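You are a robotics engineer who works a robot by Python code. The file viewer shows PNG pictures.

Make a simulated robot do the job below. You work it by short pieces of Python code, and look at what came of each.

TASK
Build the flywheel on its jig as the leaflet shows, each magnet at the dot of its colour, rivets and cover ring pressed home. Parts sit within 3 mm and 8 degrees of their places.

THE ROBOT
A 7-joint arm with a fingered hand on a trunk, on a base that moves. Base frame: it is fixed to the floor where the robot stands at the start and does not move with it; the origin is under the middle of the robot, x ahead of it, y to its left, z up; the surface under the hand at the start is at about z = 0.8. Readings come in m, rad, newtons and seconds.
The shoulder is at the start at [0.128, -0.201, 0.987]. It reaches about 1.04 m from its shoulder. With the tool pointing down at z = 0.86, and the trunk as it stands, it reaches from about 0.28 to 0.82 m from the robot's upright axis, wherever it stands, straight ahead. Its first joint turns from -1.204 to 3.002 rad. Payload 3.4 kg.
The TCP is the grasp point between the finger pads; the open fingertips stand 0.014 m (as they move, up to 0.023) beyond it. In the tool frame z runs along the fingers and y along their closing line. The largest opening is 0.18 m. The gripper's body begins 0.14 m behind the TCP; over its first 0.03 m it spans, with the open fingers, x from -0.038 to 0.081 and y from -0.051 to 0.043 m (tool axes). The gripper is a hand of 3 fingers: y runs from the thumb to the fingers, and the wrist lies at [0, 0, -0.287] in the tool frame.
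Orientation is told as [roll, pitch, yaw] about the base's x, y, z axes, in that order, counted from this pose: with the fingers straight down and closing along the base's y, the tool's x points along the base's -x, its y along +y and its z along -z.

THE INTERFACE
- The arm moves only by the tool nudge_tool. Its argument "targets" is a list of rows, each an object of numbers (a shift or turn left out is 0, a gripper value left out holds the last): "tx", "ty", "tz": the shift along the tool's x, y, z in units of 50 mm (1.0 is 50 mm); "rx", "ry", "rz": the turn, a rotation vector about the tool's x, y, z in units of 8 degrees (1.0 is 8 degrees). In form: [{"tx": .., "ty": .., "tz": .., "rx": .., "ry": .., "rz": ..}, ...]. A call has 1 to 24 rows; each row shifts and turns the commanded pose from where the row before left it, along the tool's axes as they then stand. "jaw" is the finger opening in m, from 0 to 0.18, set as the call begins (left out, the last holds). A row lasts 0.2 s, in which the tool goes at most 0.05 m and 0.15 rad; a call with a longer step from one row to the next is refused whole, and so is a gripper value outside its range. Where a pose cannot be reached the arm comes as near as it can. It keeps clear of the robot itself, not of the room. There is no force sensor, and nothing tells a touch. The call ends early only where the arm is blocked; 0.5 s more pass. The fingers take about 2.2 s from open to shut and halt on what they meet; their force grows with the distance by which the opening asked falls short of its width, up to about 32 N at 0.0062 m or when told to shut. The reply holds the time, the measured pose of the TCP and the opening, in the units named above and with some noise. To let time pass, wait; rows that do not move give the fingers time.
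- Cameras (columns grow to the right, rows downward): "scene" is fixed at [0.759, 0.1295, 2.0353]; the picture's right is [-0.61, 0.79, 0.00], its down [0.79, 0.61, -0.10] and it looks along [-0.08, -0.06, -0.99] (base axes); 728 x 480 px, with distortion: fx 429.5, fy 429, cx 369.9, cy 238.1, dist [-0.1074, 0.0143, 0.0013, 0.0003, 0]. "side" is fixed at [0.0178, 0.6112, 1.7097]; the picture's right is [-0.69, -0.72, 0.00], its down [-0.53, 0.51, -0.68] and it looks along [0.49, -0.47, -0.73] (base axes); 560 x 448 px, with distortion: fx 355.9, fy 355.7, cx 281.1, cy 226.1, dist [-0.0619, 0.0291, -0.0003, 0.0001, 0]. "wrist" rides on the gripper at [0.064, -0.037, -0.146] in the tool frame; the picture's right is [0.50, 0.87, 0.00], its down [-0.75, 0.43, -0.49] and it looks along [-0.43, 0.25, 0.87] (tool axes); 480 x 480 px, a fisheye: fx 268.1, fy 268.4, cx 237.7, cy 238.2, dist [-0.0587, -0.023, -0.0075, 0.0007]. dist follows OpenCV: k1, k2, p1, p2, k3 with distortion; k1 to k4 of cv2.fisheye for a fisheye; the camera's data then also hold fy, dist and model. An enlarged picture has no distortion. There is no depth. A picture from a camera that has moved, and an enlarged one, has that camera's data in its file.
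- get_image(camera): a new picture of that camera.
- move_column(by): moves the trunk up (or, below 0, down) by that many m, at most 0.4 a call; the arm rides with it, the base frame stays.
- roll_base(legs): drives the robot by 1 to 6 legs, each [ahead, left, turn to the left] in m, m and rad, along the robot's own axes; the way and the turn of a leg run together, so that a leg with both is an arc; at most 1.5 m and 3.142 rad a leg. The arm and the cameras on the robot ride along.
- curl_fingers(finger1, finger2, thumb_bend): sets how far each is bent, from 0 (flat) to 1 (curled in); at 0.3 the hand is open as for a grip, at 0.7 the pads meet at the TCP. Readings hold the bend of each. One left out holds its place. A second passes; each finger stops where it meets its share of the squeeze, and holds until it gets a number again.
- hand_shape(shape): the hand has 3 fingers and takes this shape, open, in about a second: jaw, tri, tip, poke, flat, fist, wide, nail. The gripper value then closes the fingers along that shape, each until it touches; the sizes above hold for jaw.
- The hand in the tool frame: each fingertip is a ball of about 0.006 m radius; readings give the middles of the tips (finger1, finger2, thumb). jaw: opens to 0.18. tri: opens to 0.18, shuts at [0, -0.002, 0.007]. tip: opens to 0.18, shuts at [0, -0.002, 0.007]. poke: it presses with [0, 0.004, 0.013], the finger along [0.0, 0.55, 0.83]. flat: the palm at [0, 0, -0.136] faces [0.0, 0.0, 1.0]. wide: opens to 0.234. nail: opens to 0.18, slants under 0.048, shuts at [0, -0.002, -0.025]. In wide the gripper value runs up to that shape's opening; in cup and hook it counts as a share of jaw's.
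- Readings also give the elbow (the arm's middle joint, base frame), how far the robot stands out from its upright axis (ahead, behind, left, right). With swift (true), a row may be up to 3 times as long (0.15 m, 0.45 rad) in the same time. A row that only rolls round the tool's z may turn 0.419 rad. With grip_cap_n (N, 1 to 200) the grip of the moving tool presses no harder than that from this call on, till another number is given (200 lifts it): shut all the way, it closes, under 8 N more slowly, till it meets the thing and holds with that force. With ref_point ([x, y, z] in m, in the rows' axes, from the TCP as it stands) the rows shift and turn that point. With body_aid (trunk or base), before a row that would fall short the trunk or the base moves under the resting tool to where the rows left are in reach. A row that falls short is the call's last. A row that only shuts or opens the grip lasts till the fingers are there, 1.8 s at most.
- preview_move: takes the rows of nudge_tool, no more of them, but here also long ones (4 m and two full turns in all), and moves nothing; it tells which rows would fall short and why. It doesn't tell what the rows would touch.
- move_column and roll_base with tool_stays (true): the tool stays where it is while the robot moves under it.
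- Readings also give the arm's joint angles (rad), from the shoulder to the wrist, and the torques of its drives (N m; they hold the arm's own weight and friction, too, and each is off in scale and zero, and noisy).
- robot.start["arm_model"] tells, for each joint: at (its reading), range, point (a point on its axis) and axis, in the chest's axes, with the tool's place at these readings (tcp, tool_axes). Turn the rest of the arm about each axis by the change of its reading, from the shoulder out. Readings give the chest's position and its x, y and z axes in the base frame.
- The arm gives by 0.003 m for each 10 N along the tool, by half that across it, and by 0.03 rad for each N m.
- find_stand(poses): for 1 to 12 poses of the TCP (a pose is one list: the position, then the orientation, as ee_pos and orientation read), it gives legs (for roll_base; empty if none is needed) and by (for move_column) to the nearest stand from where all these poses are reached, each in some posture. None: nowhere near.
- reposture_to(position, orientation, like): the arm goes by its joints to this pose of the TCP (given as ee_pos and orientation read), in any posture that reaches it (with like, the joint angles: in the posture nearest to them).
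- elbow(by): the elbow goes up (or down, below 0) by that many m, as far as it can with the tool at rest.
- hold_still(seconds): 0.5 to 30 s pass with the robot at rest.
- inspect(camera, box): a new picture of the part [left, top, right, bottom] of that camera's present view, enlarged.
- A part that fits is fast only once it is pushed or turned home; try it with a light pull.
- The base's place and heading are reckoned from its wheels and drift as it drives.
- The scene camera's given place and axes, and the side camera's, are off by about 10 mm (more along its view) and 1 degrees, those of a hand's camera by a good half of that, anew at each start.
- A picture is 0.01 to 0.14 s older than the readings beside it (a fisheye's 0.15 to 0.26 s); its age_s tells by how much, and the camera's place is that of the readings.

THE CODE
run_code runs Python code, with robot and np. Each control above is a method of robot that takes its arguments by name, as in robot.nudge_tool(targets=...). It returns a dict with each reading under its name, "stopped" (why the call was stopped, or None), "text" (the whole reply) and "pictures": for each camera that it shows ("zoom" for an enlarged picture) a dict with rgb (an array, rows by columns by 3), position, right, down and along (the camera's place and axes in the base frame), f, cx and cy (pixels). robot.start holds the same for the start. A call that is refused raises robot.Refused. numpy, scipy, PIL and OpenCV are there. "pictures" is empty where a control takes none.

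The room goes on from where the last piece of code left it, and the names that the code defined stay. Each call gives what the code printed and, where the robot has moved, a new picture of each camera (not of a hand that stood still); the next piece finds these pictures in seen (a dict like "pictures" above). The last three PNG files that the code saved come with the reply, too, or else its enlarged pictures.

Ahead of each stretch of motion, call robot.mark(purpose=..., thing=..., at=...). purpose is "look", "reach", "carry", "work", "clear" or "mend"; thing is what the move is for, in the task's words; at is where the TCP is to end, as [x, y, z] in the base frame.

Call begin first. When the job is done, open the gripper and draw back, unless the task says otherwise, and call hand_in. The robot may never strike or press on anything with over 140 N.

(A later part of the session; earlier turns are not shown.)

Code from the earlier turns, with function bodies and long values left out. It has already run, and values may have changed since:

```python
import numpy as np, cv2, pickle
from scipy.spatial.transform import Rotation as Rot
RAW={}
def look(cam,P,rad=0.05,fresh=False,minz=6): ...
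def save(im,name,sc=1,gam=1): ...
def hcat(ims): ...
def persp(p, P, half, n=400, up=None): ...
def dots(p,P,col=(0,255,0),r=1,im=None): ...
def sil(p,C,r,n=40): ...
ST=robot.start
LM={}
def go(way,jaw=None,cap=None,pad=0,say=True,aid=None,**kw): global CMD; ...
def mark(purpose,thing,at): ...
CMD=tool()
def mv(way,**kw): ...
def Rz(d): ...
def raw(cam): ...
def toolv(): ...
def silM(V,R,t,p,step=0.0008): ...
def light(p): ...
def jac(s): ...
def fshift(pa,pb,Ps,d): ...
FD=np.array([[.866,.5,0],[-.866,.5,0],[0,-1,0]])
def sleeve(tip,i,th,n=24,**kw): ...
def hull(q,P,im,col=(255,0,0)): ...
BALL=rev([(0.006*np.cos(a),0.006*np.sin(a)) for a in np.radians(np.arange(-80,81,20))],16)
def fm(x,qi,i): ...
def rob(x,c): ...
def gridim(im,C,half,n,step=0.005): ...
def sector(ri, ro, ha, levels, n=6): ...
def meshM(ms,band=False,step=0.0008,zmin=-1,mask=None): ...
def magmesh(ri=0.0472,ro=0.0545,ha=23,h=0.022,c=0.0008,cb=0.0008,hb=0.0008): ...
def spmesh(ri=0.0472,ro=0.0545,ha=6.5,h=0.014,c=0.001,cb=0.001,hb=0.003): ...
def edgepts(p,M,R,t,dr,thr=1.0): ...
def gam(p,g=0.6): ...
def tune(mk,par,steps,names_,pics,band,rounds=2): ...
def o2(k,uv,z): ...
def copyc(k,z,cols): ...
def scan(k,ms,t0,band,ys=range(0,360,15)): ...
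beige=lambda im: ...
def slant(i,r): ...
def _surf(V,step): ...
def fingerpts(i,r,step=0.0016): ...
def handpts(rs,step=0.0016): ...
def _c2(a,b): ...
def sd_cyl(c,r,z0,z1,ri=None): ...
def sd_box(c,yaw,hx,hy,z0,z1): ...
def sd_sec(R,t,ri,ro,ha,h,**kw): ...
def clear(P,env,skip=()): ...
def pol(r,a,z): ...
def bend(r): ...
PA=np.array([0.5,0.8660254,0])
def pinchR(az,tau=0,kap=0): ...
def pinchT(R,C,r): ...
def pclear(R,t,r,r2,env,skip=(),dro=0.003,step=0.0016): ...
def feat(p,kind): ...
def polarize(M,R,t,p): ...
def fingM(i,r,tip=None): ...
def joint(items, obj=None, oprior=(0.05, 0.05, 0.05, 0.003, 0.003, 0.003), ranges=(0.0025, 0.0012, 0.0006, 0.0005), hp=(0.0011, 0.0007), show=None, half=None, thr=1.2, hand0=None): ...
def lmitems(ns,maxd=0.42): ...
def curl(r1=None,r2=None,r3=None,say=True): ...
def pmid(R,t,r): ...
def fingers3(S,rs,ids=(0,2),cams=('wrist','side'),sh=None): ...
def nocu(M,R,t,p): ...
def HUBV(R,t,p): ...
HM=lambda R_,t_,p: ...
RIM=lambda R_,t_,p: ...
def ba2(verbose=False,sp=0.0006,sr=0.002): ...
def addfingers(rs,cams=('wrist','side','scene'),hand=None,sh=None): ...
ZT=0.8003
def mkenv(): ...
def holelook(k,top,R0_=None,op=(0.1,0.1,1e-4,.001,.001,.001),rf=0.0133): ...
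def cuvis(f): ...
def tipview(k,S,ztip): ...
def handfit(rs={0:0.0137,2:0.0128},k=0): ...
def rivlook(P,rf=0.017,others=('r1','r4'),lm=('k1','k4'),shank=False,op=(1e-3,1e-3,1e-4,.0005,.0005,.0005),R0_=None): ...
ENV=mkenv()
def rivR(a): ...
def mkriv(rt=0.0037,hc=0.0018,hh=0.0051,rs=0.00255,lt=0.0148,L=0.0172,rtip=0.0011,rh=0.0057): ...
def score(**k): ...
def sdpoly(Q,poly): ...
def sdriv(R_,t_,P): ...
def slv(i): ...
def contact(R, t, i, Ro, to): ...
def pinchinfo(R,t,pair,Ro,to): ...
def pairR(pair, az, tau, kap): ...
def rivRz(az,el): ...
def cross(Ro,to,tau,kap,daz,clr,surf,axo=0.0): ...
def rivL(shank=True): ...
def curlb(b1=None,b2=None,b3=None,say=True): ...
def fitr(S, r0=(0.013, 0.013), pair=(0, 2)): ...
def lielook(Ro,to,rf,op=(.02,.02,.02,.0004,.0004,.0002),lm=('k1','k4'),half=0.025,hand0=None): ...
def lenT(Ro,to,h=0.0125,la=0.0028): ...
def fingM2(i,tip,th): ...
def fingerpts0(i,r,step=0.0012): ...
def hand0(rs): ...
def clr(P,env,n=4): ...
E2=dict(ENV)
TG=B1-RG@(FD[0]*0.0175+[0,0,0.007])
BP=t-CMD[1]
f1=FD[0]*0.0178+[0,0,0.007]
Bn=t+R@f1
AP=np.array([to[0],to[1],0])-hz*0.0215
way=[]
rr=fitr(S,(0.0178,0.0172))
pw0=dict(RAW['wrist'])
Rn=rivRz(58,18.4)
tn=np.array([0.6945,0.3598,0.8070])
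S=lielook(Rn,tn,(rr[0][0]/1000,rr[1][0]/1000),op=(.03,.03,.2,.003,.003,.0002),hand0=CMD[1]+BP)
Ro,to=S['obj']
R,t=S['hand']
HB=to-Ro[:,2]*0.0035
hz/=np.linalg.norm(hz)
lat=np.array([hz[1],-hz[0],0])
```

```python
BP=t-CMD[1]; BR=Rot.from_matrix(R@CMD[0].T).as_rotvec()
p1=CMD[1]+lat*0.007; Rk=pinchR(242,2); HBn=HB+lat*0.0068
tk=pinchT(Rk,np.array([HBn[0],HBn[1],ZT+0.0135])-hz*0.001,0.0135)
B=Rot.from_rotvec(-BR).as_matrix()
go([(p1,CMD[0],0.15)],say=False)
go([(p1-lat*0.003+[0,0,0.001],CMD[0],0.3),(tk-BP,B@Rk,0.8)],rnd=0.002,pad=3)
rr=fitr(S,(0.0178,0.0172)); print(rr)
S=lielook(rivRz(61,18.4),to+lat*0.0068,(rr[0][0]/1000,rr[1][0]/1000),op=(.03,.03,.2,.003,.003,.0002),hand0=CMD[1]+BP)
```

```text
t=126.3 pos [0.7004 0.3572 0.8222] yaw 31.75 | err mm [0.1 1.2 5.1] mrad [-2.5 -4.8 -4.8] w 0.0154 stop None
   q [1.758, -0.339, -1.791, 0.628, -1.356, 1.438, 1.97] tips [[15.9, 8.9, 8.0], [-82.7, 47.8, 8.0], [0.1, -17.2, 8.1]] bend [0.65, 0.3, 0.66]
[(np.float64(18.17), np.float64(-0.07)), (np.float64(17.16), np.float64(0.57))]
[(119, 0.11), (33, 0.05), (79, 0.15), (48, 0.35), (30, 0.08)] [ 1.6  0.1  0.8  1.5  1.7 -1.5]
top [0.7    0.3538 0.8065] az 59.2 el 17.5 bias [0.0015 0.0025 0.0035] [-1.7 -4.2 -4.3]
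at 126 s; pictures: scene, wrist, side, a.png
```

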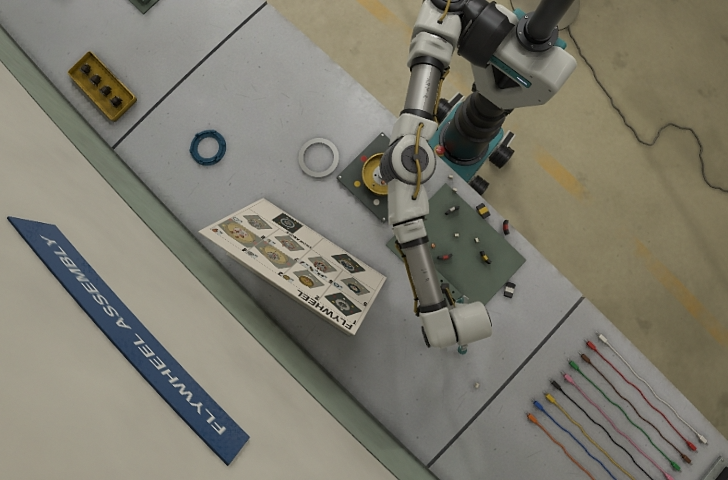

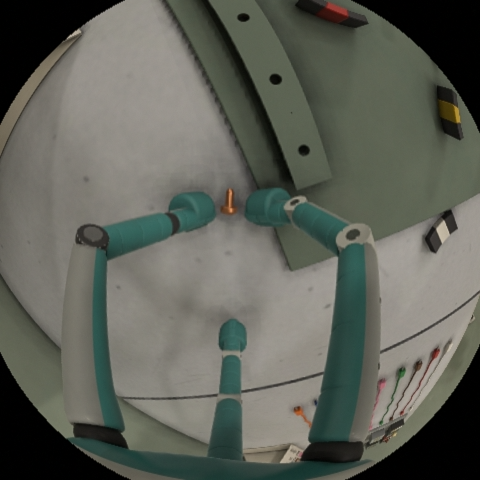

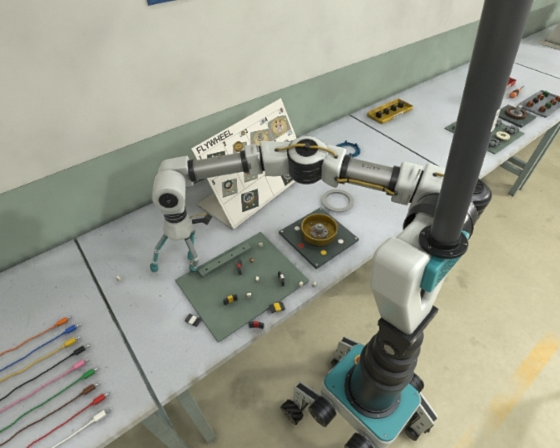

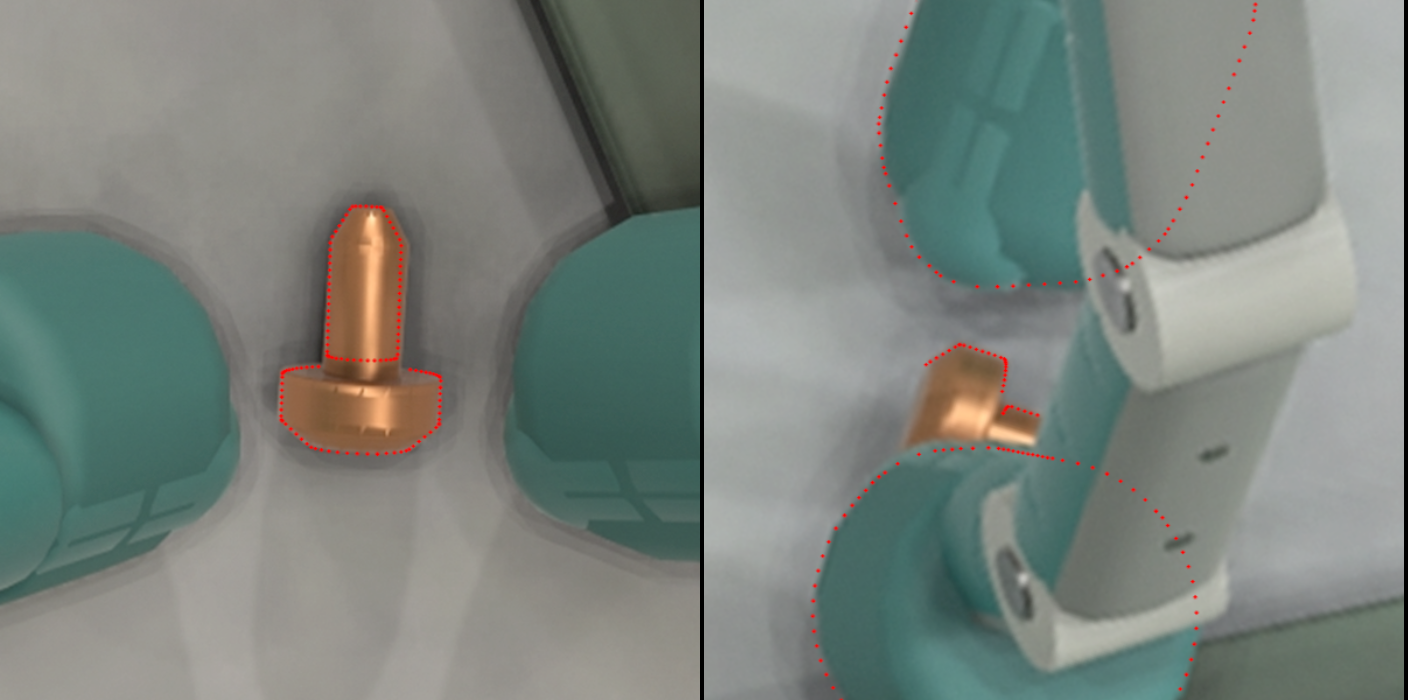

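```python
Ro,to=S['obj']; R,t=S['hand']; HB=to-Ro[:,2]*0.0034; azr=np.degrees(np.arctan2(Ro[1,2],Ro[0,2]))
BP=t-CMD[1]; BR=Rot.from_matrix(R@CMD[0].T).as_rotvec()
RG=pinchR(azr+180,1.2); TG=pinchT(RG,HB+[0,0,0.0007],0.0134)-RG@PA*0.0003
E2['riv']=lambda P:sdriv(Ro,to,P)[0]
print(HB,(TG-t)*1000,clr(hand0([0.0182,0.096,0.0172])@RG.T+TG,E2))
mv([(np.array([TG[0],TG[1],t[2]-0.001]),RG,0.5),(TG,RG,0.15)],rnd=0.001,pad=3)
S=lielook(Ro,to,(0.0181,0.0172),op=(.02,.02,.03,.0005,.0005,.0002),hand0=CMD[1]+BP); R,t=S['hand']; Ro,to=S['obj']
print('pinch mid in rivet frame',(pmid(R,t,0.0134)-(to-Ro[:,2]*0.0034))@np.array([hz,lat,[0,0,1]]).T*1000,ST['joint torques'])
```

```text
[0.6983 0.351  0.8055] [ 0.1855 -2.0273 -7.1983] [(-0.1, 'mat'), (-0.1, 'table'), (3.4, 'riv'), (6.1, 'rack')]
t=127.7 pos [0.6997 0.3545 0.8154] yaw 29.17 | err mm [-0.8  0.5  5.5] mrad [ 0.5 -2.9 -4. ] w 0.0145 stop None
   q [1.745, -0.344, -1.796, 0.613, -1.356, 1.44, 2.002] tips [[14.8, 8.3, 7.3], [-82.7, 47.8, 8.0], [0.1, -17.2, 8.1]] bend [0.65, 0.3, 0.66]
[(120, 0.1), (44, 0.1), (72, 0.15), (48, 0.25), (30, 0.08)] [ 0.7  1.7 -1.2  2.2  1.9 -0.5]
top [0.7004 0.3536 0.8064] az 56.2 el 17.4 bias [0.0018 0.002  0.0043] [-0.7 -1.5 -5. ]
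pinch mid in rivet frame [-0.5785  0.229   1.6265] [24.87, -0.25, 5.68, -1.63, 0.79, 0.28, 0.06]
at 128 s; pictures: scene, wrist, side, a.png
```

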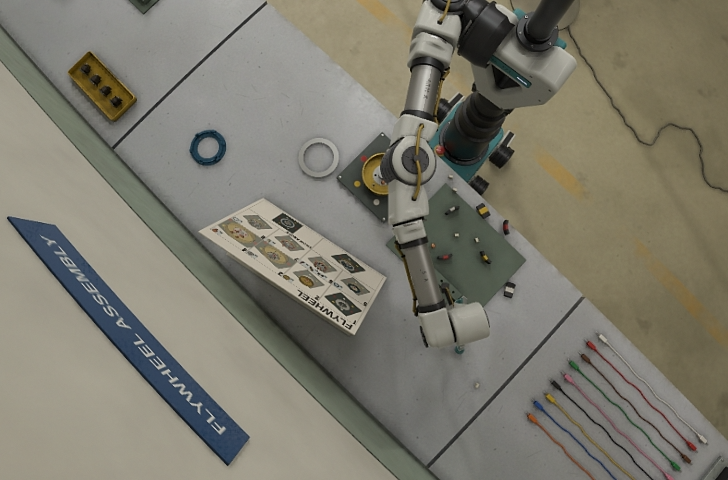

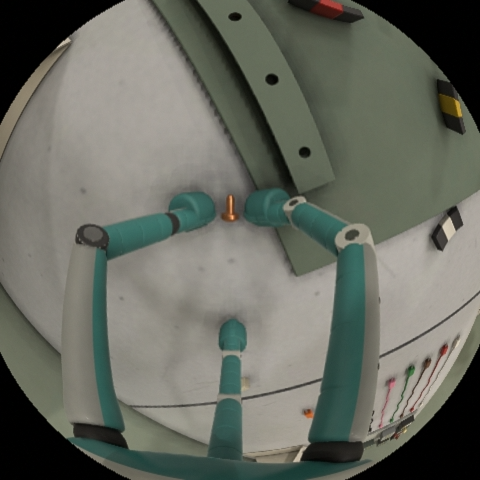

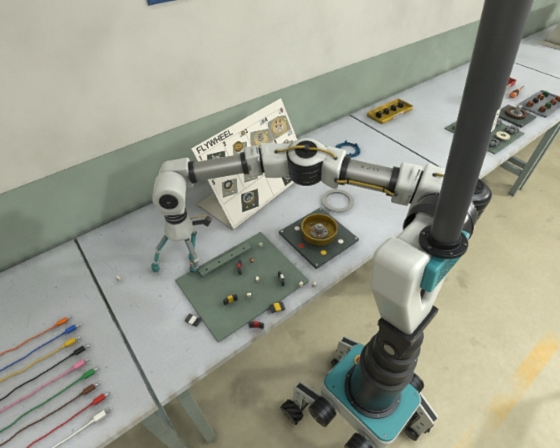

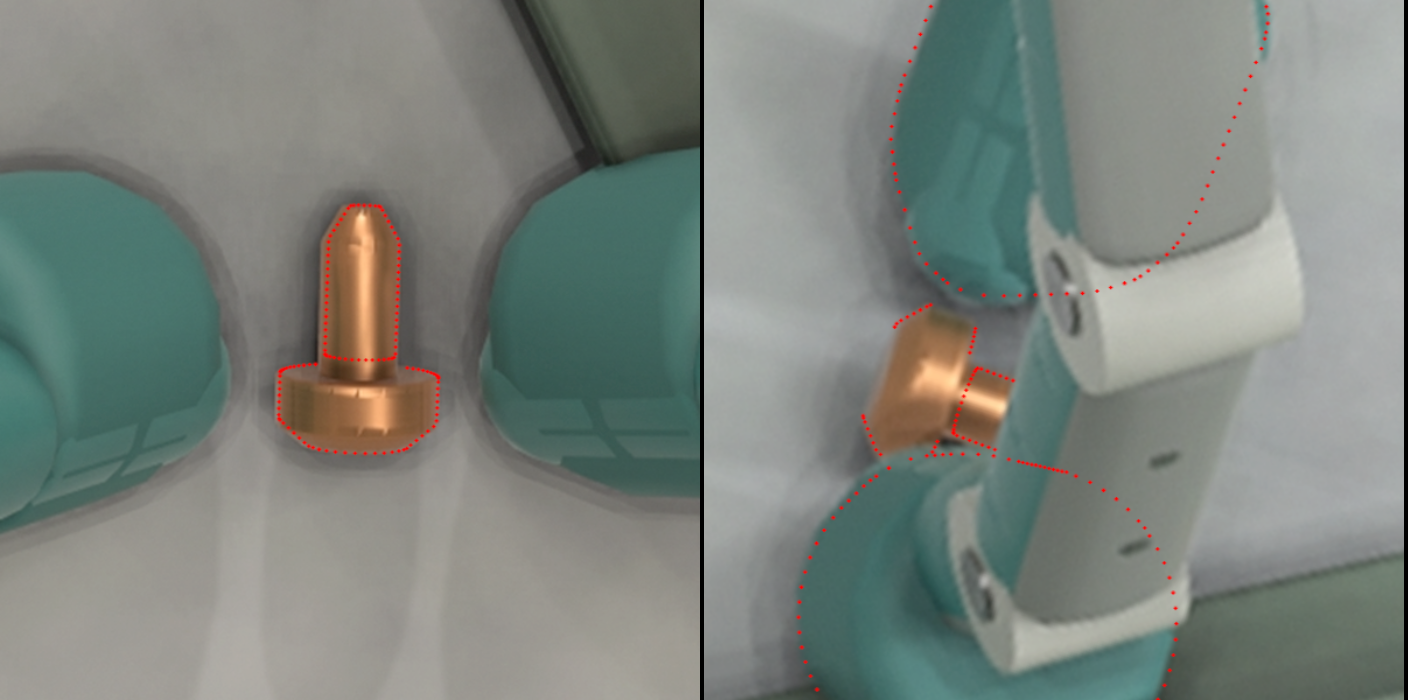

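```python
_FS={}
def fingMc(i,r,zc):
    tip=FD[i]*r+[0,0,0.007]; key=(i,round(r*1e4))
    if key not in _FS: _FS[key]=np.vstack([_surf(sleeve(tip,i,slant(i,r),n=32),0.001),BALL+tip])
    V=_FS[key]
    def f(R,t,p):
        M=polarize(silM(V[(V@R.T+t)[:,2]>zc],R,t,p,0.0012)[0],R,t,p); P=M[:,:3]@R.T+t
        return M[(P[:,2]>zc+0.0012)|(np.linalg.norm(M[:,:3]-tip,axis=1)<0.0063)]
    return f
def lielook(Ro,to,rf,op=(.02,.02,.02,.0004,.0004,.0002),lm=('k1','k4'),half=0.025,hand0=None,zc=ZT,cams=('side',)):
    raw('wrist'); R,t=toolv(); sh=[]; c=to-Ro[:,2]*0.007
    items=[(feat(look('wrist',c,0.03),'cu'),rivL(),'obj')]
    for cam in cams:
        pd=look(cam,(t+c)/2,0.05); pdt=feat(pd,'teal'); items+=[(feat(pd,'cu'),cuvis(rivL()),'obj')]+[(pdt,fingMc(i,r_,zc),'hand',0.0004) for i,r_ in zip((0,2),rf)]
    S=joint(items+lmitems(lm),(Ro,to),oprior=op,show=sh,hp=(0.002,0.0008),half=half,ranges=(0.0035,0.002,0.001,0.0005),hand0=hand0)
    R,t=S['hand']; R_,t_=S['obj']; print(S['fit'],np.round(S['dh']*1000,1))
    print('top',t_,'az %.1f el %.1f'%(np.degrees(np.arctan2(R_[1,2],R_[0,2])),np.degrees(np.arcsin(R_[2,2]))),'bias',t-CMD[1],np.round(Rot.from_matrix(R@CMD[0].T).as_rotvec()*1000,1))
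    save(hcat([cv2.resize(s,(640,640)) for s in sh[:1+len(cams)]]),'a.png',gam=0.8); return S
rr=fitr(S,(0.0172,0.0172)); print(rr)
S=lielook(Ro,to,(rr[0][0]/1000,rr[1][0]/1000),op=(.02,.02,.03,.0005,.0005,.0002),hand0=CMD[1]+BP); R,t=S['hand']; Ro,to=S['obj']
print('pinch mid in rivet frame',(pmid(R,t,0.0134)-(to-Ro[:,2]*0.0034))@np.array([hz,lat,[0,0,1]]).T*1000, pmid(R,t,0.0134)[2]-ZT)
```

```text
[(np.float64(17.61), np.float64(-0.07)), (np.float64(17.18), np.float64(0.57))]
[(121, 0.09), (53, 0.12), (71, 0.1), (51, 0.16), (30, 0.07)] [ 0.3  2.4 -2.9  2.2  1.9 -0.9]
top [0.7004 0.3533 0.8062] az 55.6 el 16.1 bias [0.0018 0.0019 0.0039] [-1.1 -0.8 -6.8]
pinch mid in rivet frame [-0.3843  0.1822  1.3152] 0.006291657930464489
at 128 s; pictures: a.png
```

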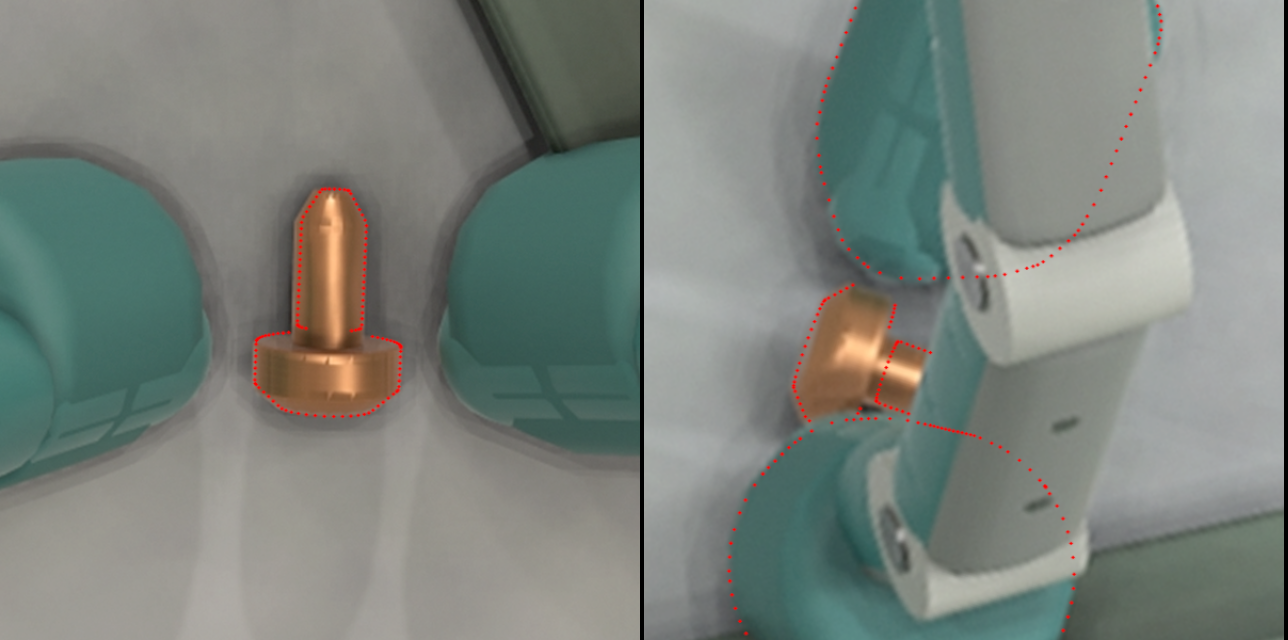

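```python
curlb(0.678,None,0.678)
rr=fitr(S,(0.013,0.013)); print(rr)
S=lielook(Ro,to,(rr[0][0]/1000,rr[1][0]/1000),op=(.05,.05,.05,.001,.001,.0003),hand0=S['hand'][1]); R,t=S['hand']; Ro,to=S['obj']
for i,r_ in ((0,rr[0][0]/1000),(2,rr[1][0]/1000)):
    B=t+R@(FD[i]*r_+[0,0,0.007]); q=(B-to)@Ro; print(i,'axial',q[2]*1000,'radial',np.hypot(q[0],q[1])*1000,'up',(B-(to+Ro[:,2]*q[2]))[2]*1000)
```

```text
t=129.2 pos [0.6994 0.3547 0.8154] yaw 29.17 | err mm [-1.1  0.7  5.5] mrad [ 0.5 -2.9 -4. ] w 0.0083 stop None
   q [1.745, -0.344, -1.796, 0.611, -1.356, 1.44, 2.002] tips [[13.6, 7.1, 7.4], [-82.7, 47.8, 8.0], [-0.1, -12.3, 7.2]] bend [0.66, 0.3, 0.68]
[(np.float64(16.1), np.float64(-1.08)), (np.float64(11.54), np.float64(0.33))]
[(85, 0.15), (27, 0.1), (14, 0.28), (22, 0.24), (30, 0.04)] [ 0.2  0.1 -2.5  2.2  1.1  1.8]
top [0.7024 0.3547 0.8063] az 49.3 el 17.7 bias [0.0017 0.0014 0.0064] [-1.3 -3.  -6.2]
0 axial -8.503026673707945 radial 14.184280628094069 up 5.352545571633782
2 axial -2.5145778851059144 radial 10.845553030095875 up 3.5460969279452748
at 130 s; pictures: scene, wrist, side, a.png
```

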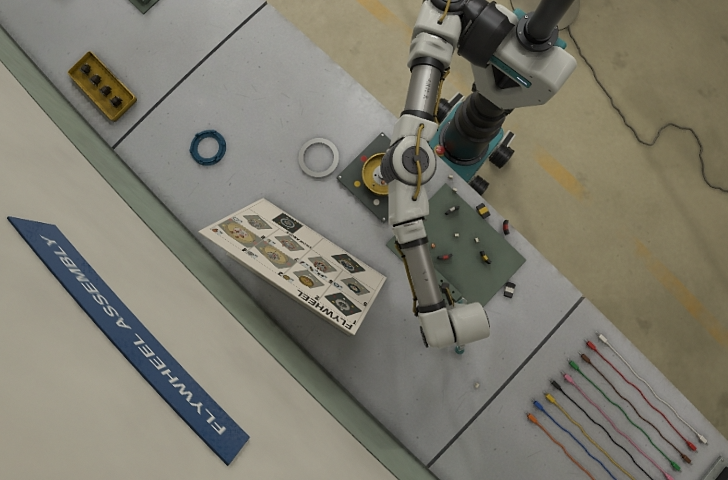

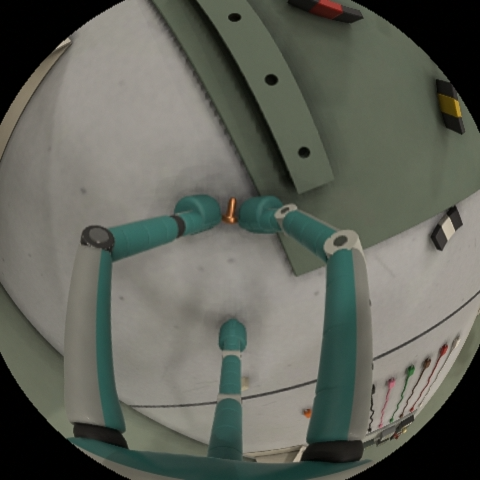

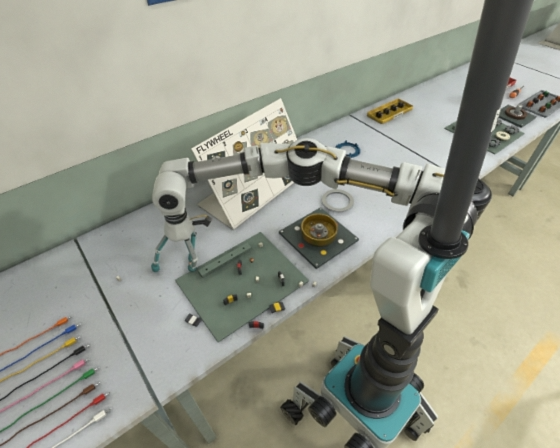

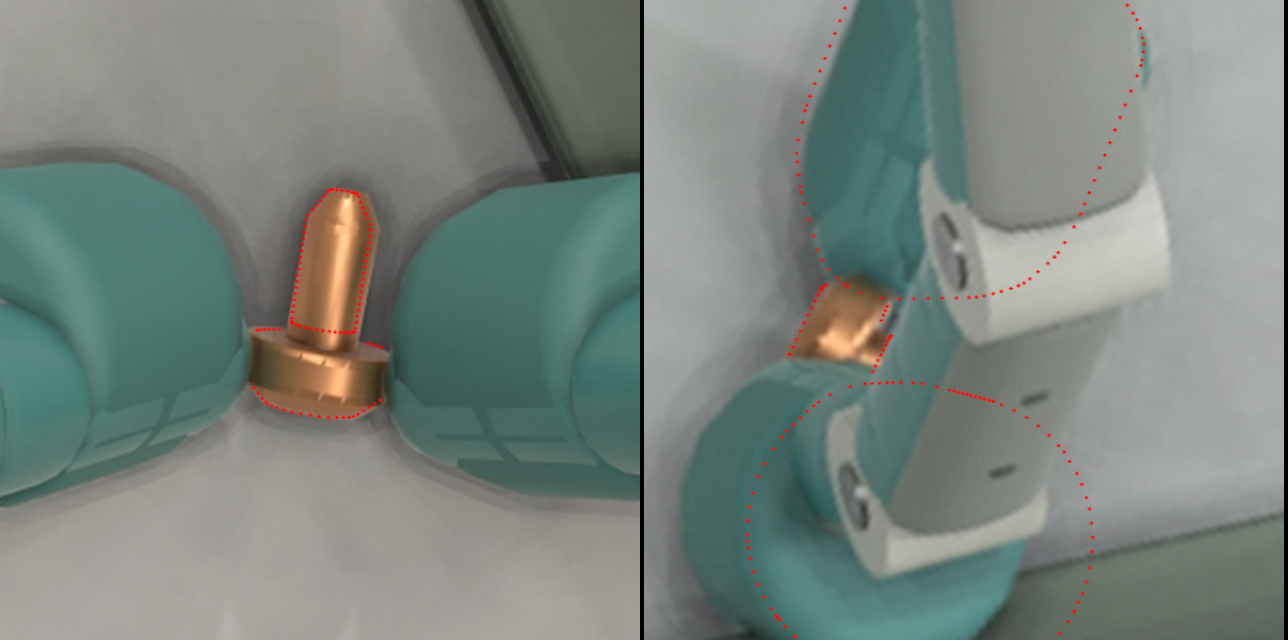

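```python
raw('wrist'); R,t=toolv(); c=pmid(R,t,0.0134)
pw=look('wrist',c,0.018); q=persp(pw,c,0.017,950); im=q['rgb'].copy()
for i,r_ in ((0,0.0150),(2,0.0117)): im=dots(q,sil(q,t+R@(FD[i]*r_+[0,0,0.007]),0.006),(255,0,0),im=im)
ps_=look('side',c,0.035)
save(hcat([im,persp(ps_,c+[0,0,0.005],0.03,950,up=[0,0,1])]),'a.png',gam=0.7); print(ST['joint torques'])
```

```text
[25.26, -0.81, 5.76, -1.79, 0.63, 0.08, 0.03]
at 130 s; pictures: a.png
```

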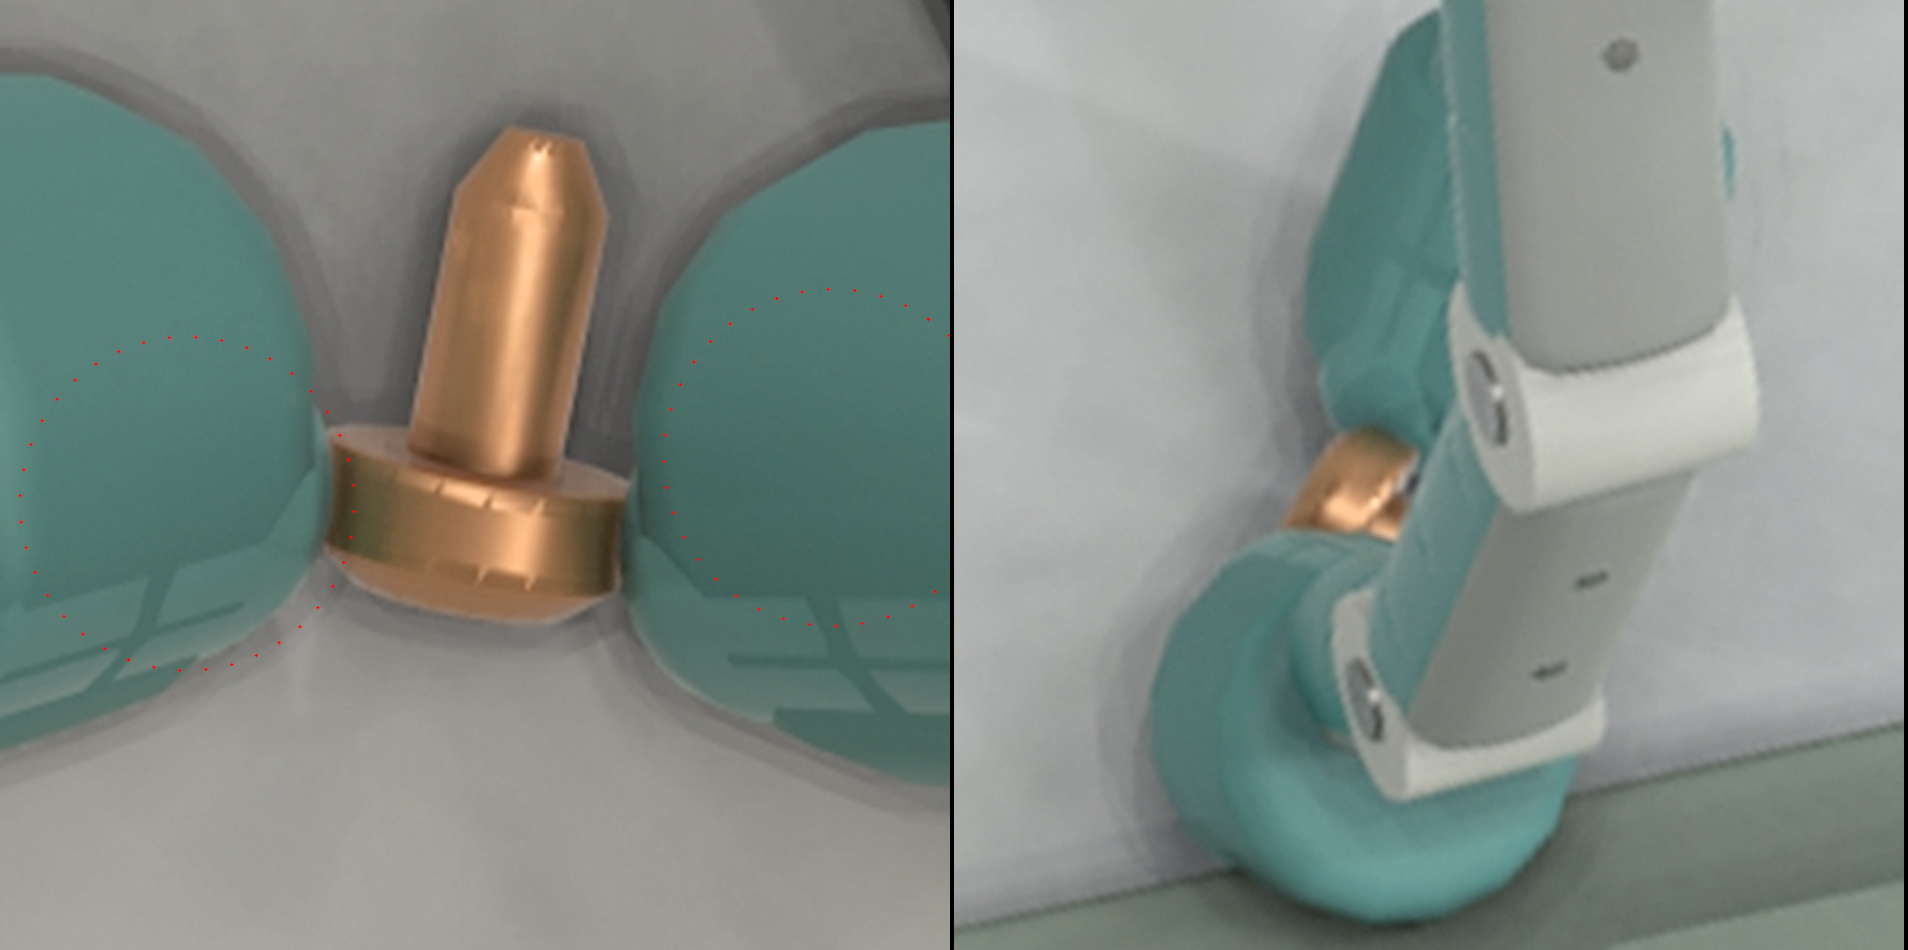

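```python
mark('carry','rivet',LM['k1']+[0,0,0.015])
go([(CMD[1]+[0,0,0.006],CMD[0],0.2),(CMD[1]+[0,0,0.026],CMD[0],0.5)],pad=2)
raw('wrist'); R,t=toolv(); c=pmid(R,t,0.0134)
pw=look('wrist',c,0.018); ps_=look('side',c,0.035)
save(hcat([persp(pw,c,0.017,700),persp(ps_,c,0.03,700,up=[0,0,1])]),'a.png',gam=0.7)
```

```text
t=130.8 pos [0.6998 0.3555 0.8407] yaw 29.17 | err mm [-0.7  1.5  4.8] mrad [ 0.9 -3.8 -4. ] w 0.0083 stop None
   q [1.784, -0.34, -1.778, 0.616, -1.342, 1.471, 2.004] tips [[12.2, 7.1, 7.1], [-82.7, 47.8, 8.0], [0.2, -13.8, 7.3]] bend [0.67, 0.3, 0.67]
at 131 s; pictures: scene, wrist, side, a.png
```

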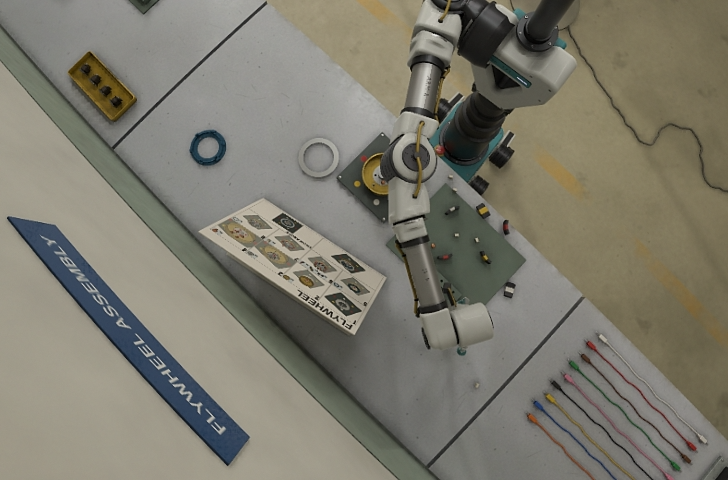

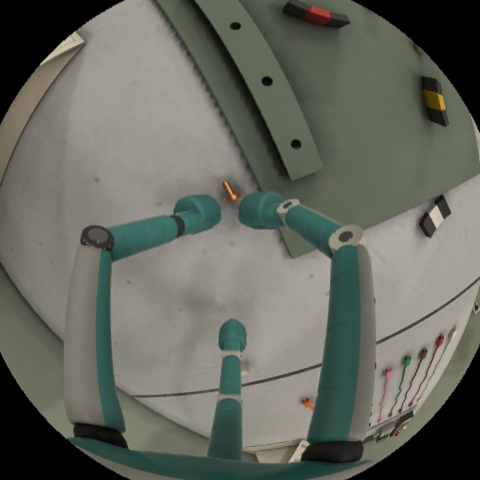

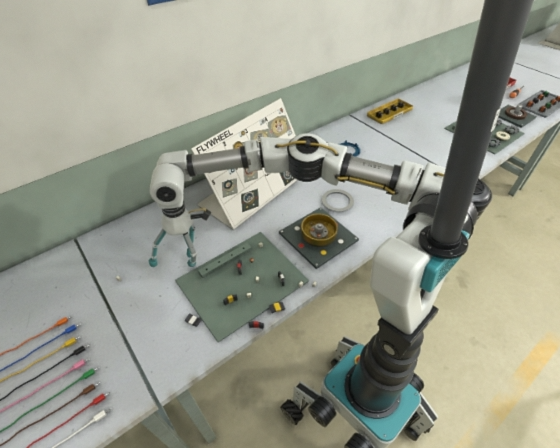

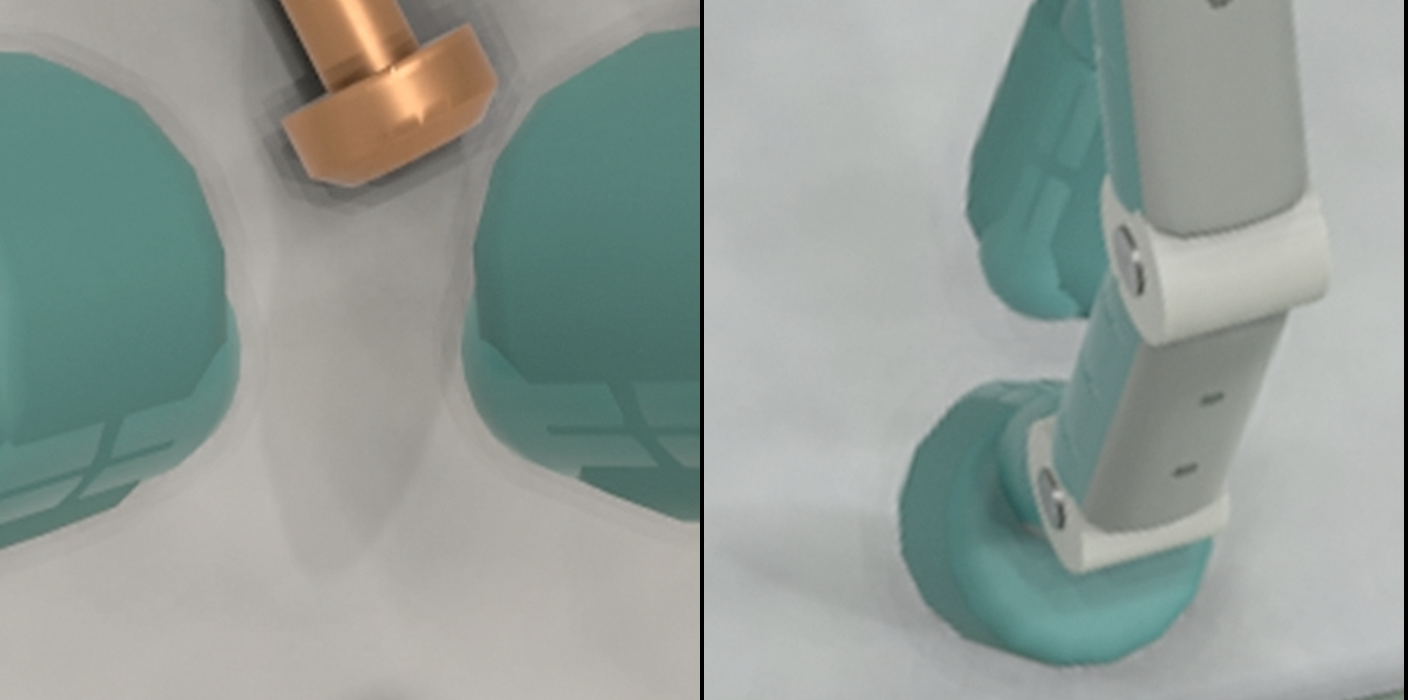

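```python
mark('mend','rivet',CMD[1]+BP-[0,0,0.025])
rr=fitr(S,(0.0132,0.0132)); print(rr)
S=lielook(rivRz(85,18.4),np.array([0.6955,0.3530,0.8070]),(rr[0][0]/1000,rr[1][0]/1000),op=(.03,.03,.2,.004,.004,.00015),hand0=CMD[1]+[0.0015,0.0025,0.003],cams=('side','scene')); R,t=S['hand']; Ro,to=S['obj']
HB=to-Ro[:,2]*0.0032; print(HB,ENV['mat'](np.array([[HB[0],HB[1],0.803]])))
```

```text
[(np.float64(13.66), np.float64(-0.25)), (np.float64(13.15), np.float64(0.47))]
[(117, 0.11), (0, None), (76, 0.11), (44, 0.13), (0, None), (0, None), (0, None), (30, 0.06)] [ 0.9  0.8 -2.   1.7  1.4 -1.6]
top [0.6962 0.352  0.807 ] az 86.2 el 17.4 bias [0.0019 0.002  0.0029] [ 1.  -3.2 -5.6]
[0.696  0.349  0.8061] [0.0206]
at 131 s; pictures: a.png
```

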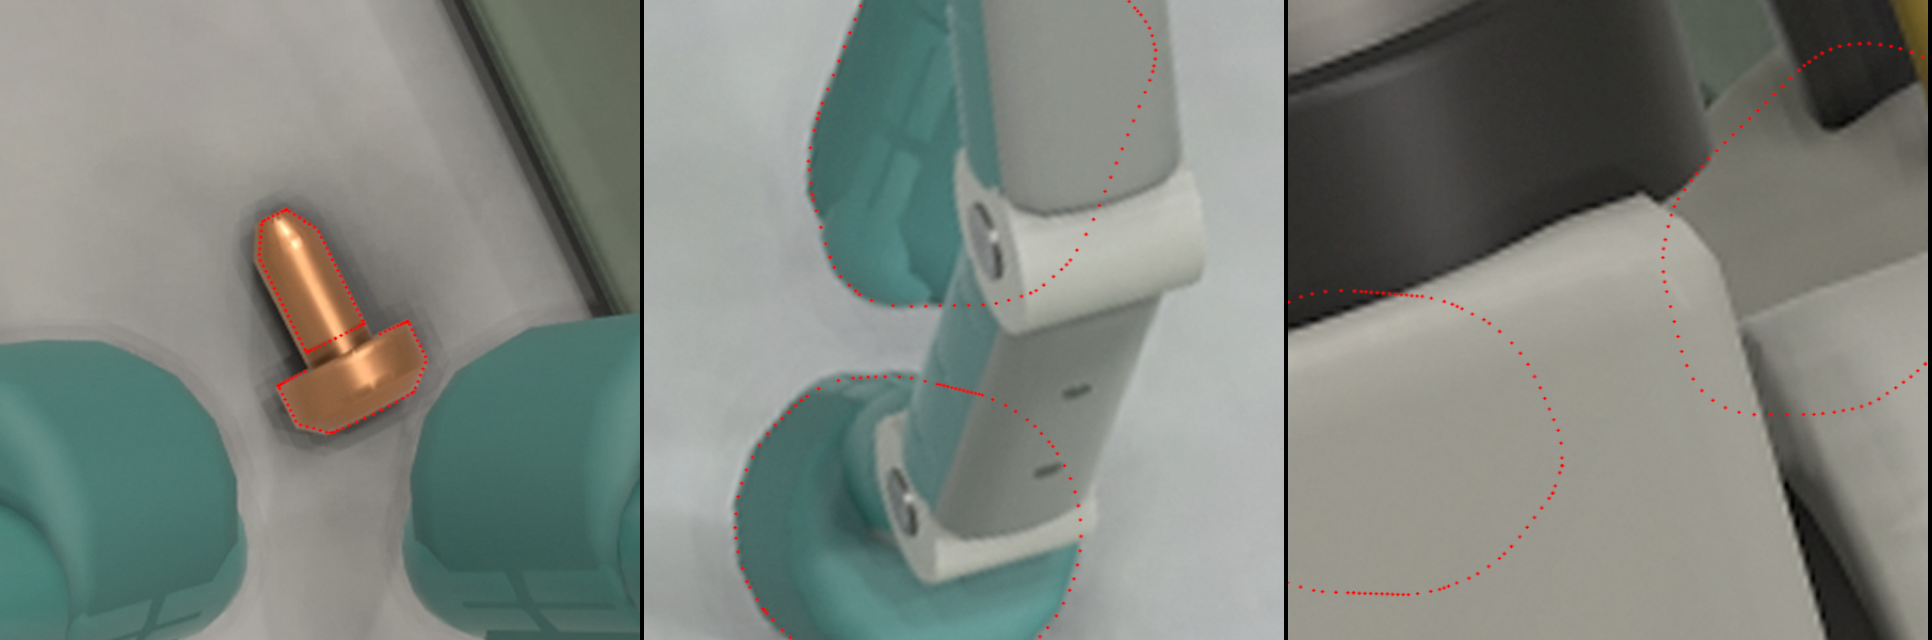

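```python
azr=np.degrees(np.arctan2(Ro[1,2],Ro[0,2])); hz=Ro[:,2]*[1,1,0]; hz/=np.linalg.norm(hz); lat=np.array([hz[1],-hz[0],0])
BP=np.array([0.0016,0.0022,0.0036]); BR=np.array([0.0,-0.003,-0.003])
def crossT(Ro,to,up=0.0013,axi=0.0031):
    ax=Ro[:,2]; n_=np.cross(np.cross(ax,[0,0,1]),ax); n_/=np.linalg.norm(n_); R=pinchR(np.degrees(np.arctan2(ax[1],ax[0]))+180,1.2)
    return R,pinchT(R,to-ax*axi+n_*up,0.0132)-R@PA*0.0002
RG,TG=crossT(Ro,to); E2['riv']=lambda P:sdriv(Ro,to,P)[0]
print(clr(hand0([0.0158,0.096,0.0153])@RG.T+TG,E2),clr(hand0([0.0135,0.096,0.013])@RG.T+TG,E2))
curlb(0.662,None,0.662)
mv([(TG+[0,0,0.018],RG,0.9),(TG+[0,0,0.008],RG,0.3)],rnd=0.003,pad=3)
rr=fitr(S,(0.0156,0.0156)); print(rr)
S=lielook(Ro,to,(rr[0][0]/1000,rr[1][0]/1000),op=(.02,.02,.03,.0005,.0005,.00015),hand0=CMD[1]+BP); R,t=S['hand']; Ro,to=S['obj']; RG,TG=crossT(Ro,to); print((TG-t)*1000,Rot.from_matrix(RG@R.T).as_rotvec()*1000)
```

```text
[(0.6, 'mat'), (1.1, 'table'), (1.7, 'riv'), (8.4, 'rack')] [(-0.3, 'riv'), (1.1, 'table'), (1.8, 'mat'), (9.4, 'rack')]
t=131.7 pos [0.6998 0.3555 0.8409] yaw 29.17 | err mm [-0.7  1.5  5. ] mrad [-0.8 -4.7 -4. ] w 0.0118 stop None
   q [1.784, -0.342, -1.777, 0.616, -1.342, 1.471, 2.004] tips [[13.2, 7.8, 7.3], [-82.7, 47.8, 8.0], [-0.9, -15.3, 6.6]] bend [0.66, 0.3, 0.66]
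t=133.6 pos [0.6943 0.3536 0.8233] yaw 56.39 | err mm [-0.7  0.7  4.4] mrad [0.2 1.1 0.6] w 0.0118 stop None
   q [1.754, -0.33, -1.772, 0.639, -1.361, 1.459, 1.541] tips [[13.2, 7.8, 7.3], [-82.7, 47.8, 8.0], [-0.9, -15.3, 6.6]] bend [0.66, 0.3, 0.66]
[(np.float64(15.53), np.float64(0.26)), (np.float64(15.12), np.float64(0.47))]
[(120, 0.1), (46, 0.05), (89, 0.17), (92, 0.3), (30, 0.08)] [ 2.5 -0.4 -0.9  1.2  2.  -0.6]
top [0.6959 0.3523 0.8064] az 86.0 el 18.0 bias [0.0008 0.0027 0.0036] [ 2.9  0.6 -1.1]
[ 0.5    -0.2462 -8.6827] [-2.8886 -3.6121 -4.7469]
at 134 s; pictures: scene, wrist, side, a.png
```

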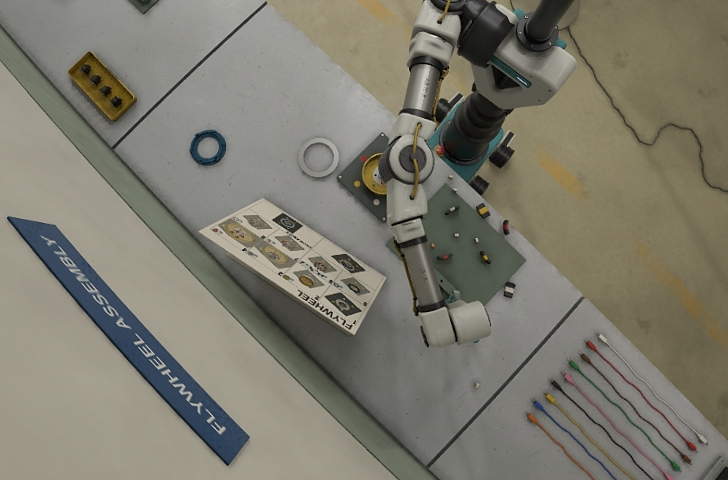

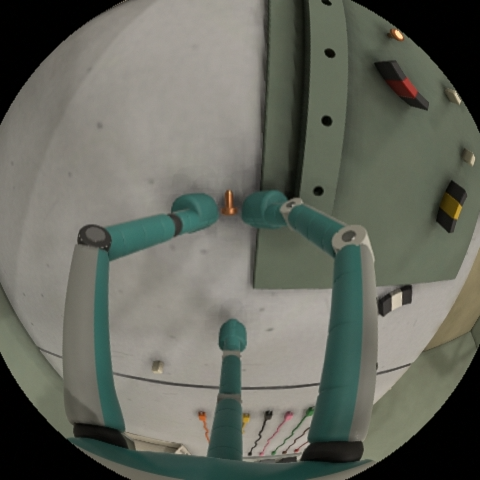

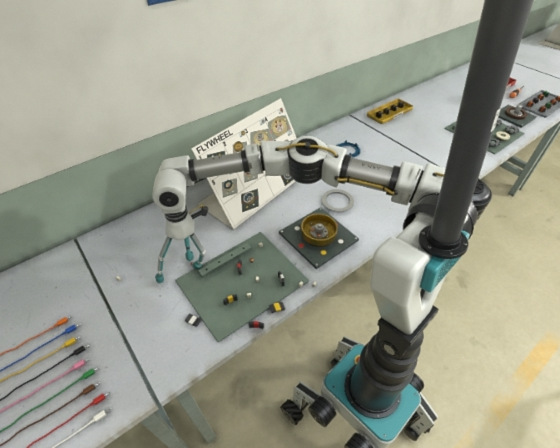

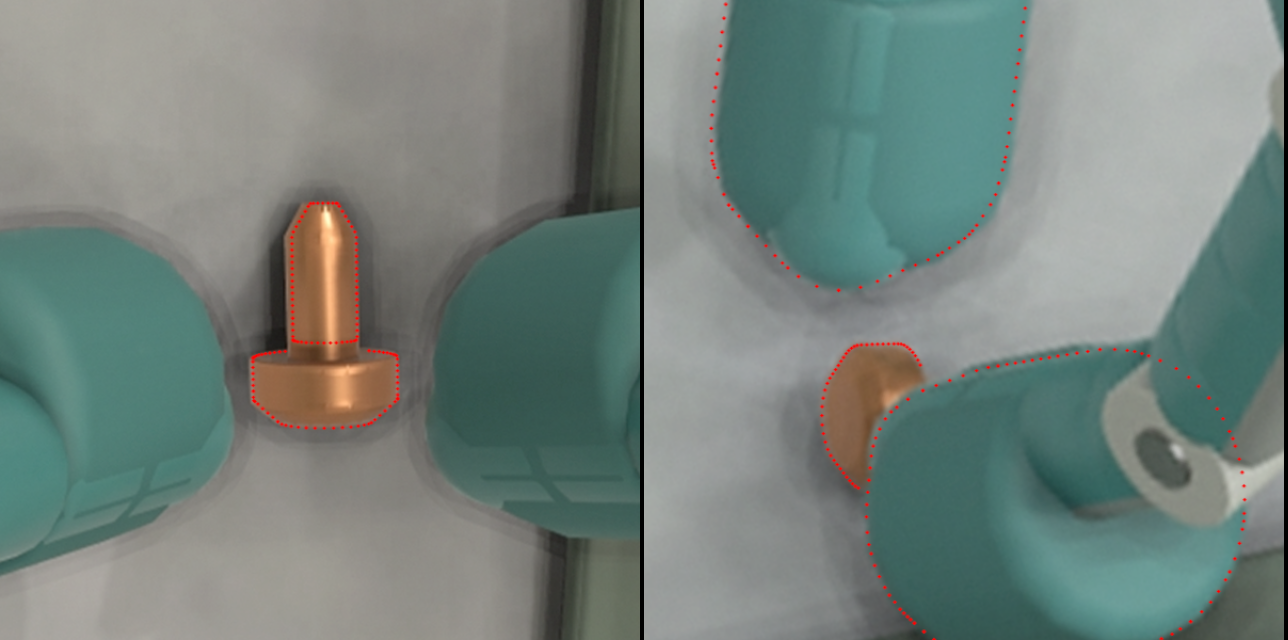

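```python
go([(CMD[1]+[0.0005,-0.0002,-0.0084],CMD[0],0.15)],pad=3)
rr=fitr(S,(0.0156,0.0156)); print(rr)
S=lielook(Ro,to,(rr[0][0]/1000,rr[1][0]/1000),op=(.02,.02,.03,.0005,.0005,.00015),hand0=CMD[1]+[0.0008,0.0027,0.0036]); R,t=S['hand']; Ro,to=S['obj']; RG,TG=crossT(Ro,to); print((TG-t)*1000,pmid(R,t,0.0134)[2]-ZT,ST['joint torques'])
```

```text
t=135.3 pos [0.696  0.3535 0.8155] yaw 56.27 | err mm [0.5 0.8 5. ] mrad [-1.2  0.8 -1.4] w 0.0109 stop None
   q [1.74, -0.333, -1.777, 0.628, -1.365, 1.45, 1.536] tips [[12.8, 6.3, 6.5], [-82.7, 47.8, 8.0], [-0.9, -15.3, 6.6]] bend [0.66, 0.3, 0.66]
[(np.float64(14.85), np.float64(-0.37)), (np.float64(15.08), np.float64(0.48))]
[(112, 0.15), (49, 0.05), (73, 0.19), (91, 0.26), (30, 0.07)] [ 0.9  0.8 -2.5  1.4  1.8 -0.9]
top [0.696  0.3522 0.8062] az 88.3 el 17.7 bias [0.0016 0.0026 0.0039] [ 0.1  2.6 -2.7]
[-0.7591  0.0279 -0.8136] 0.006957835433341941 [24.17, -1.04, 6.39, -0.35, 0.88, 0.44, 0.06]
at 135 s; pictures: scene, wrist, side, a.png
```

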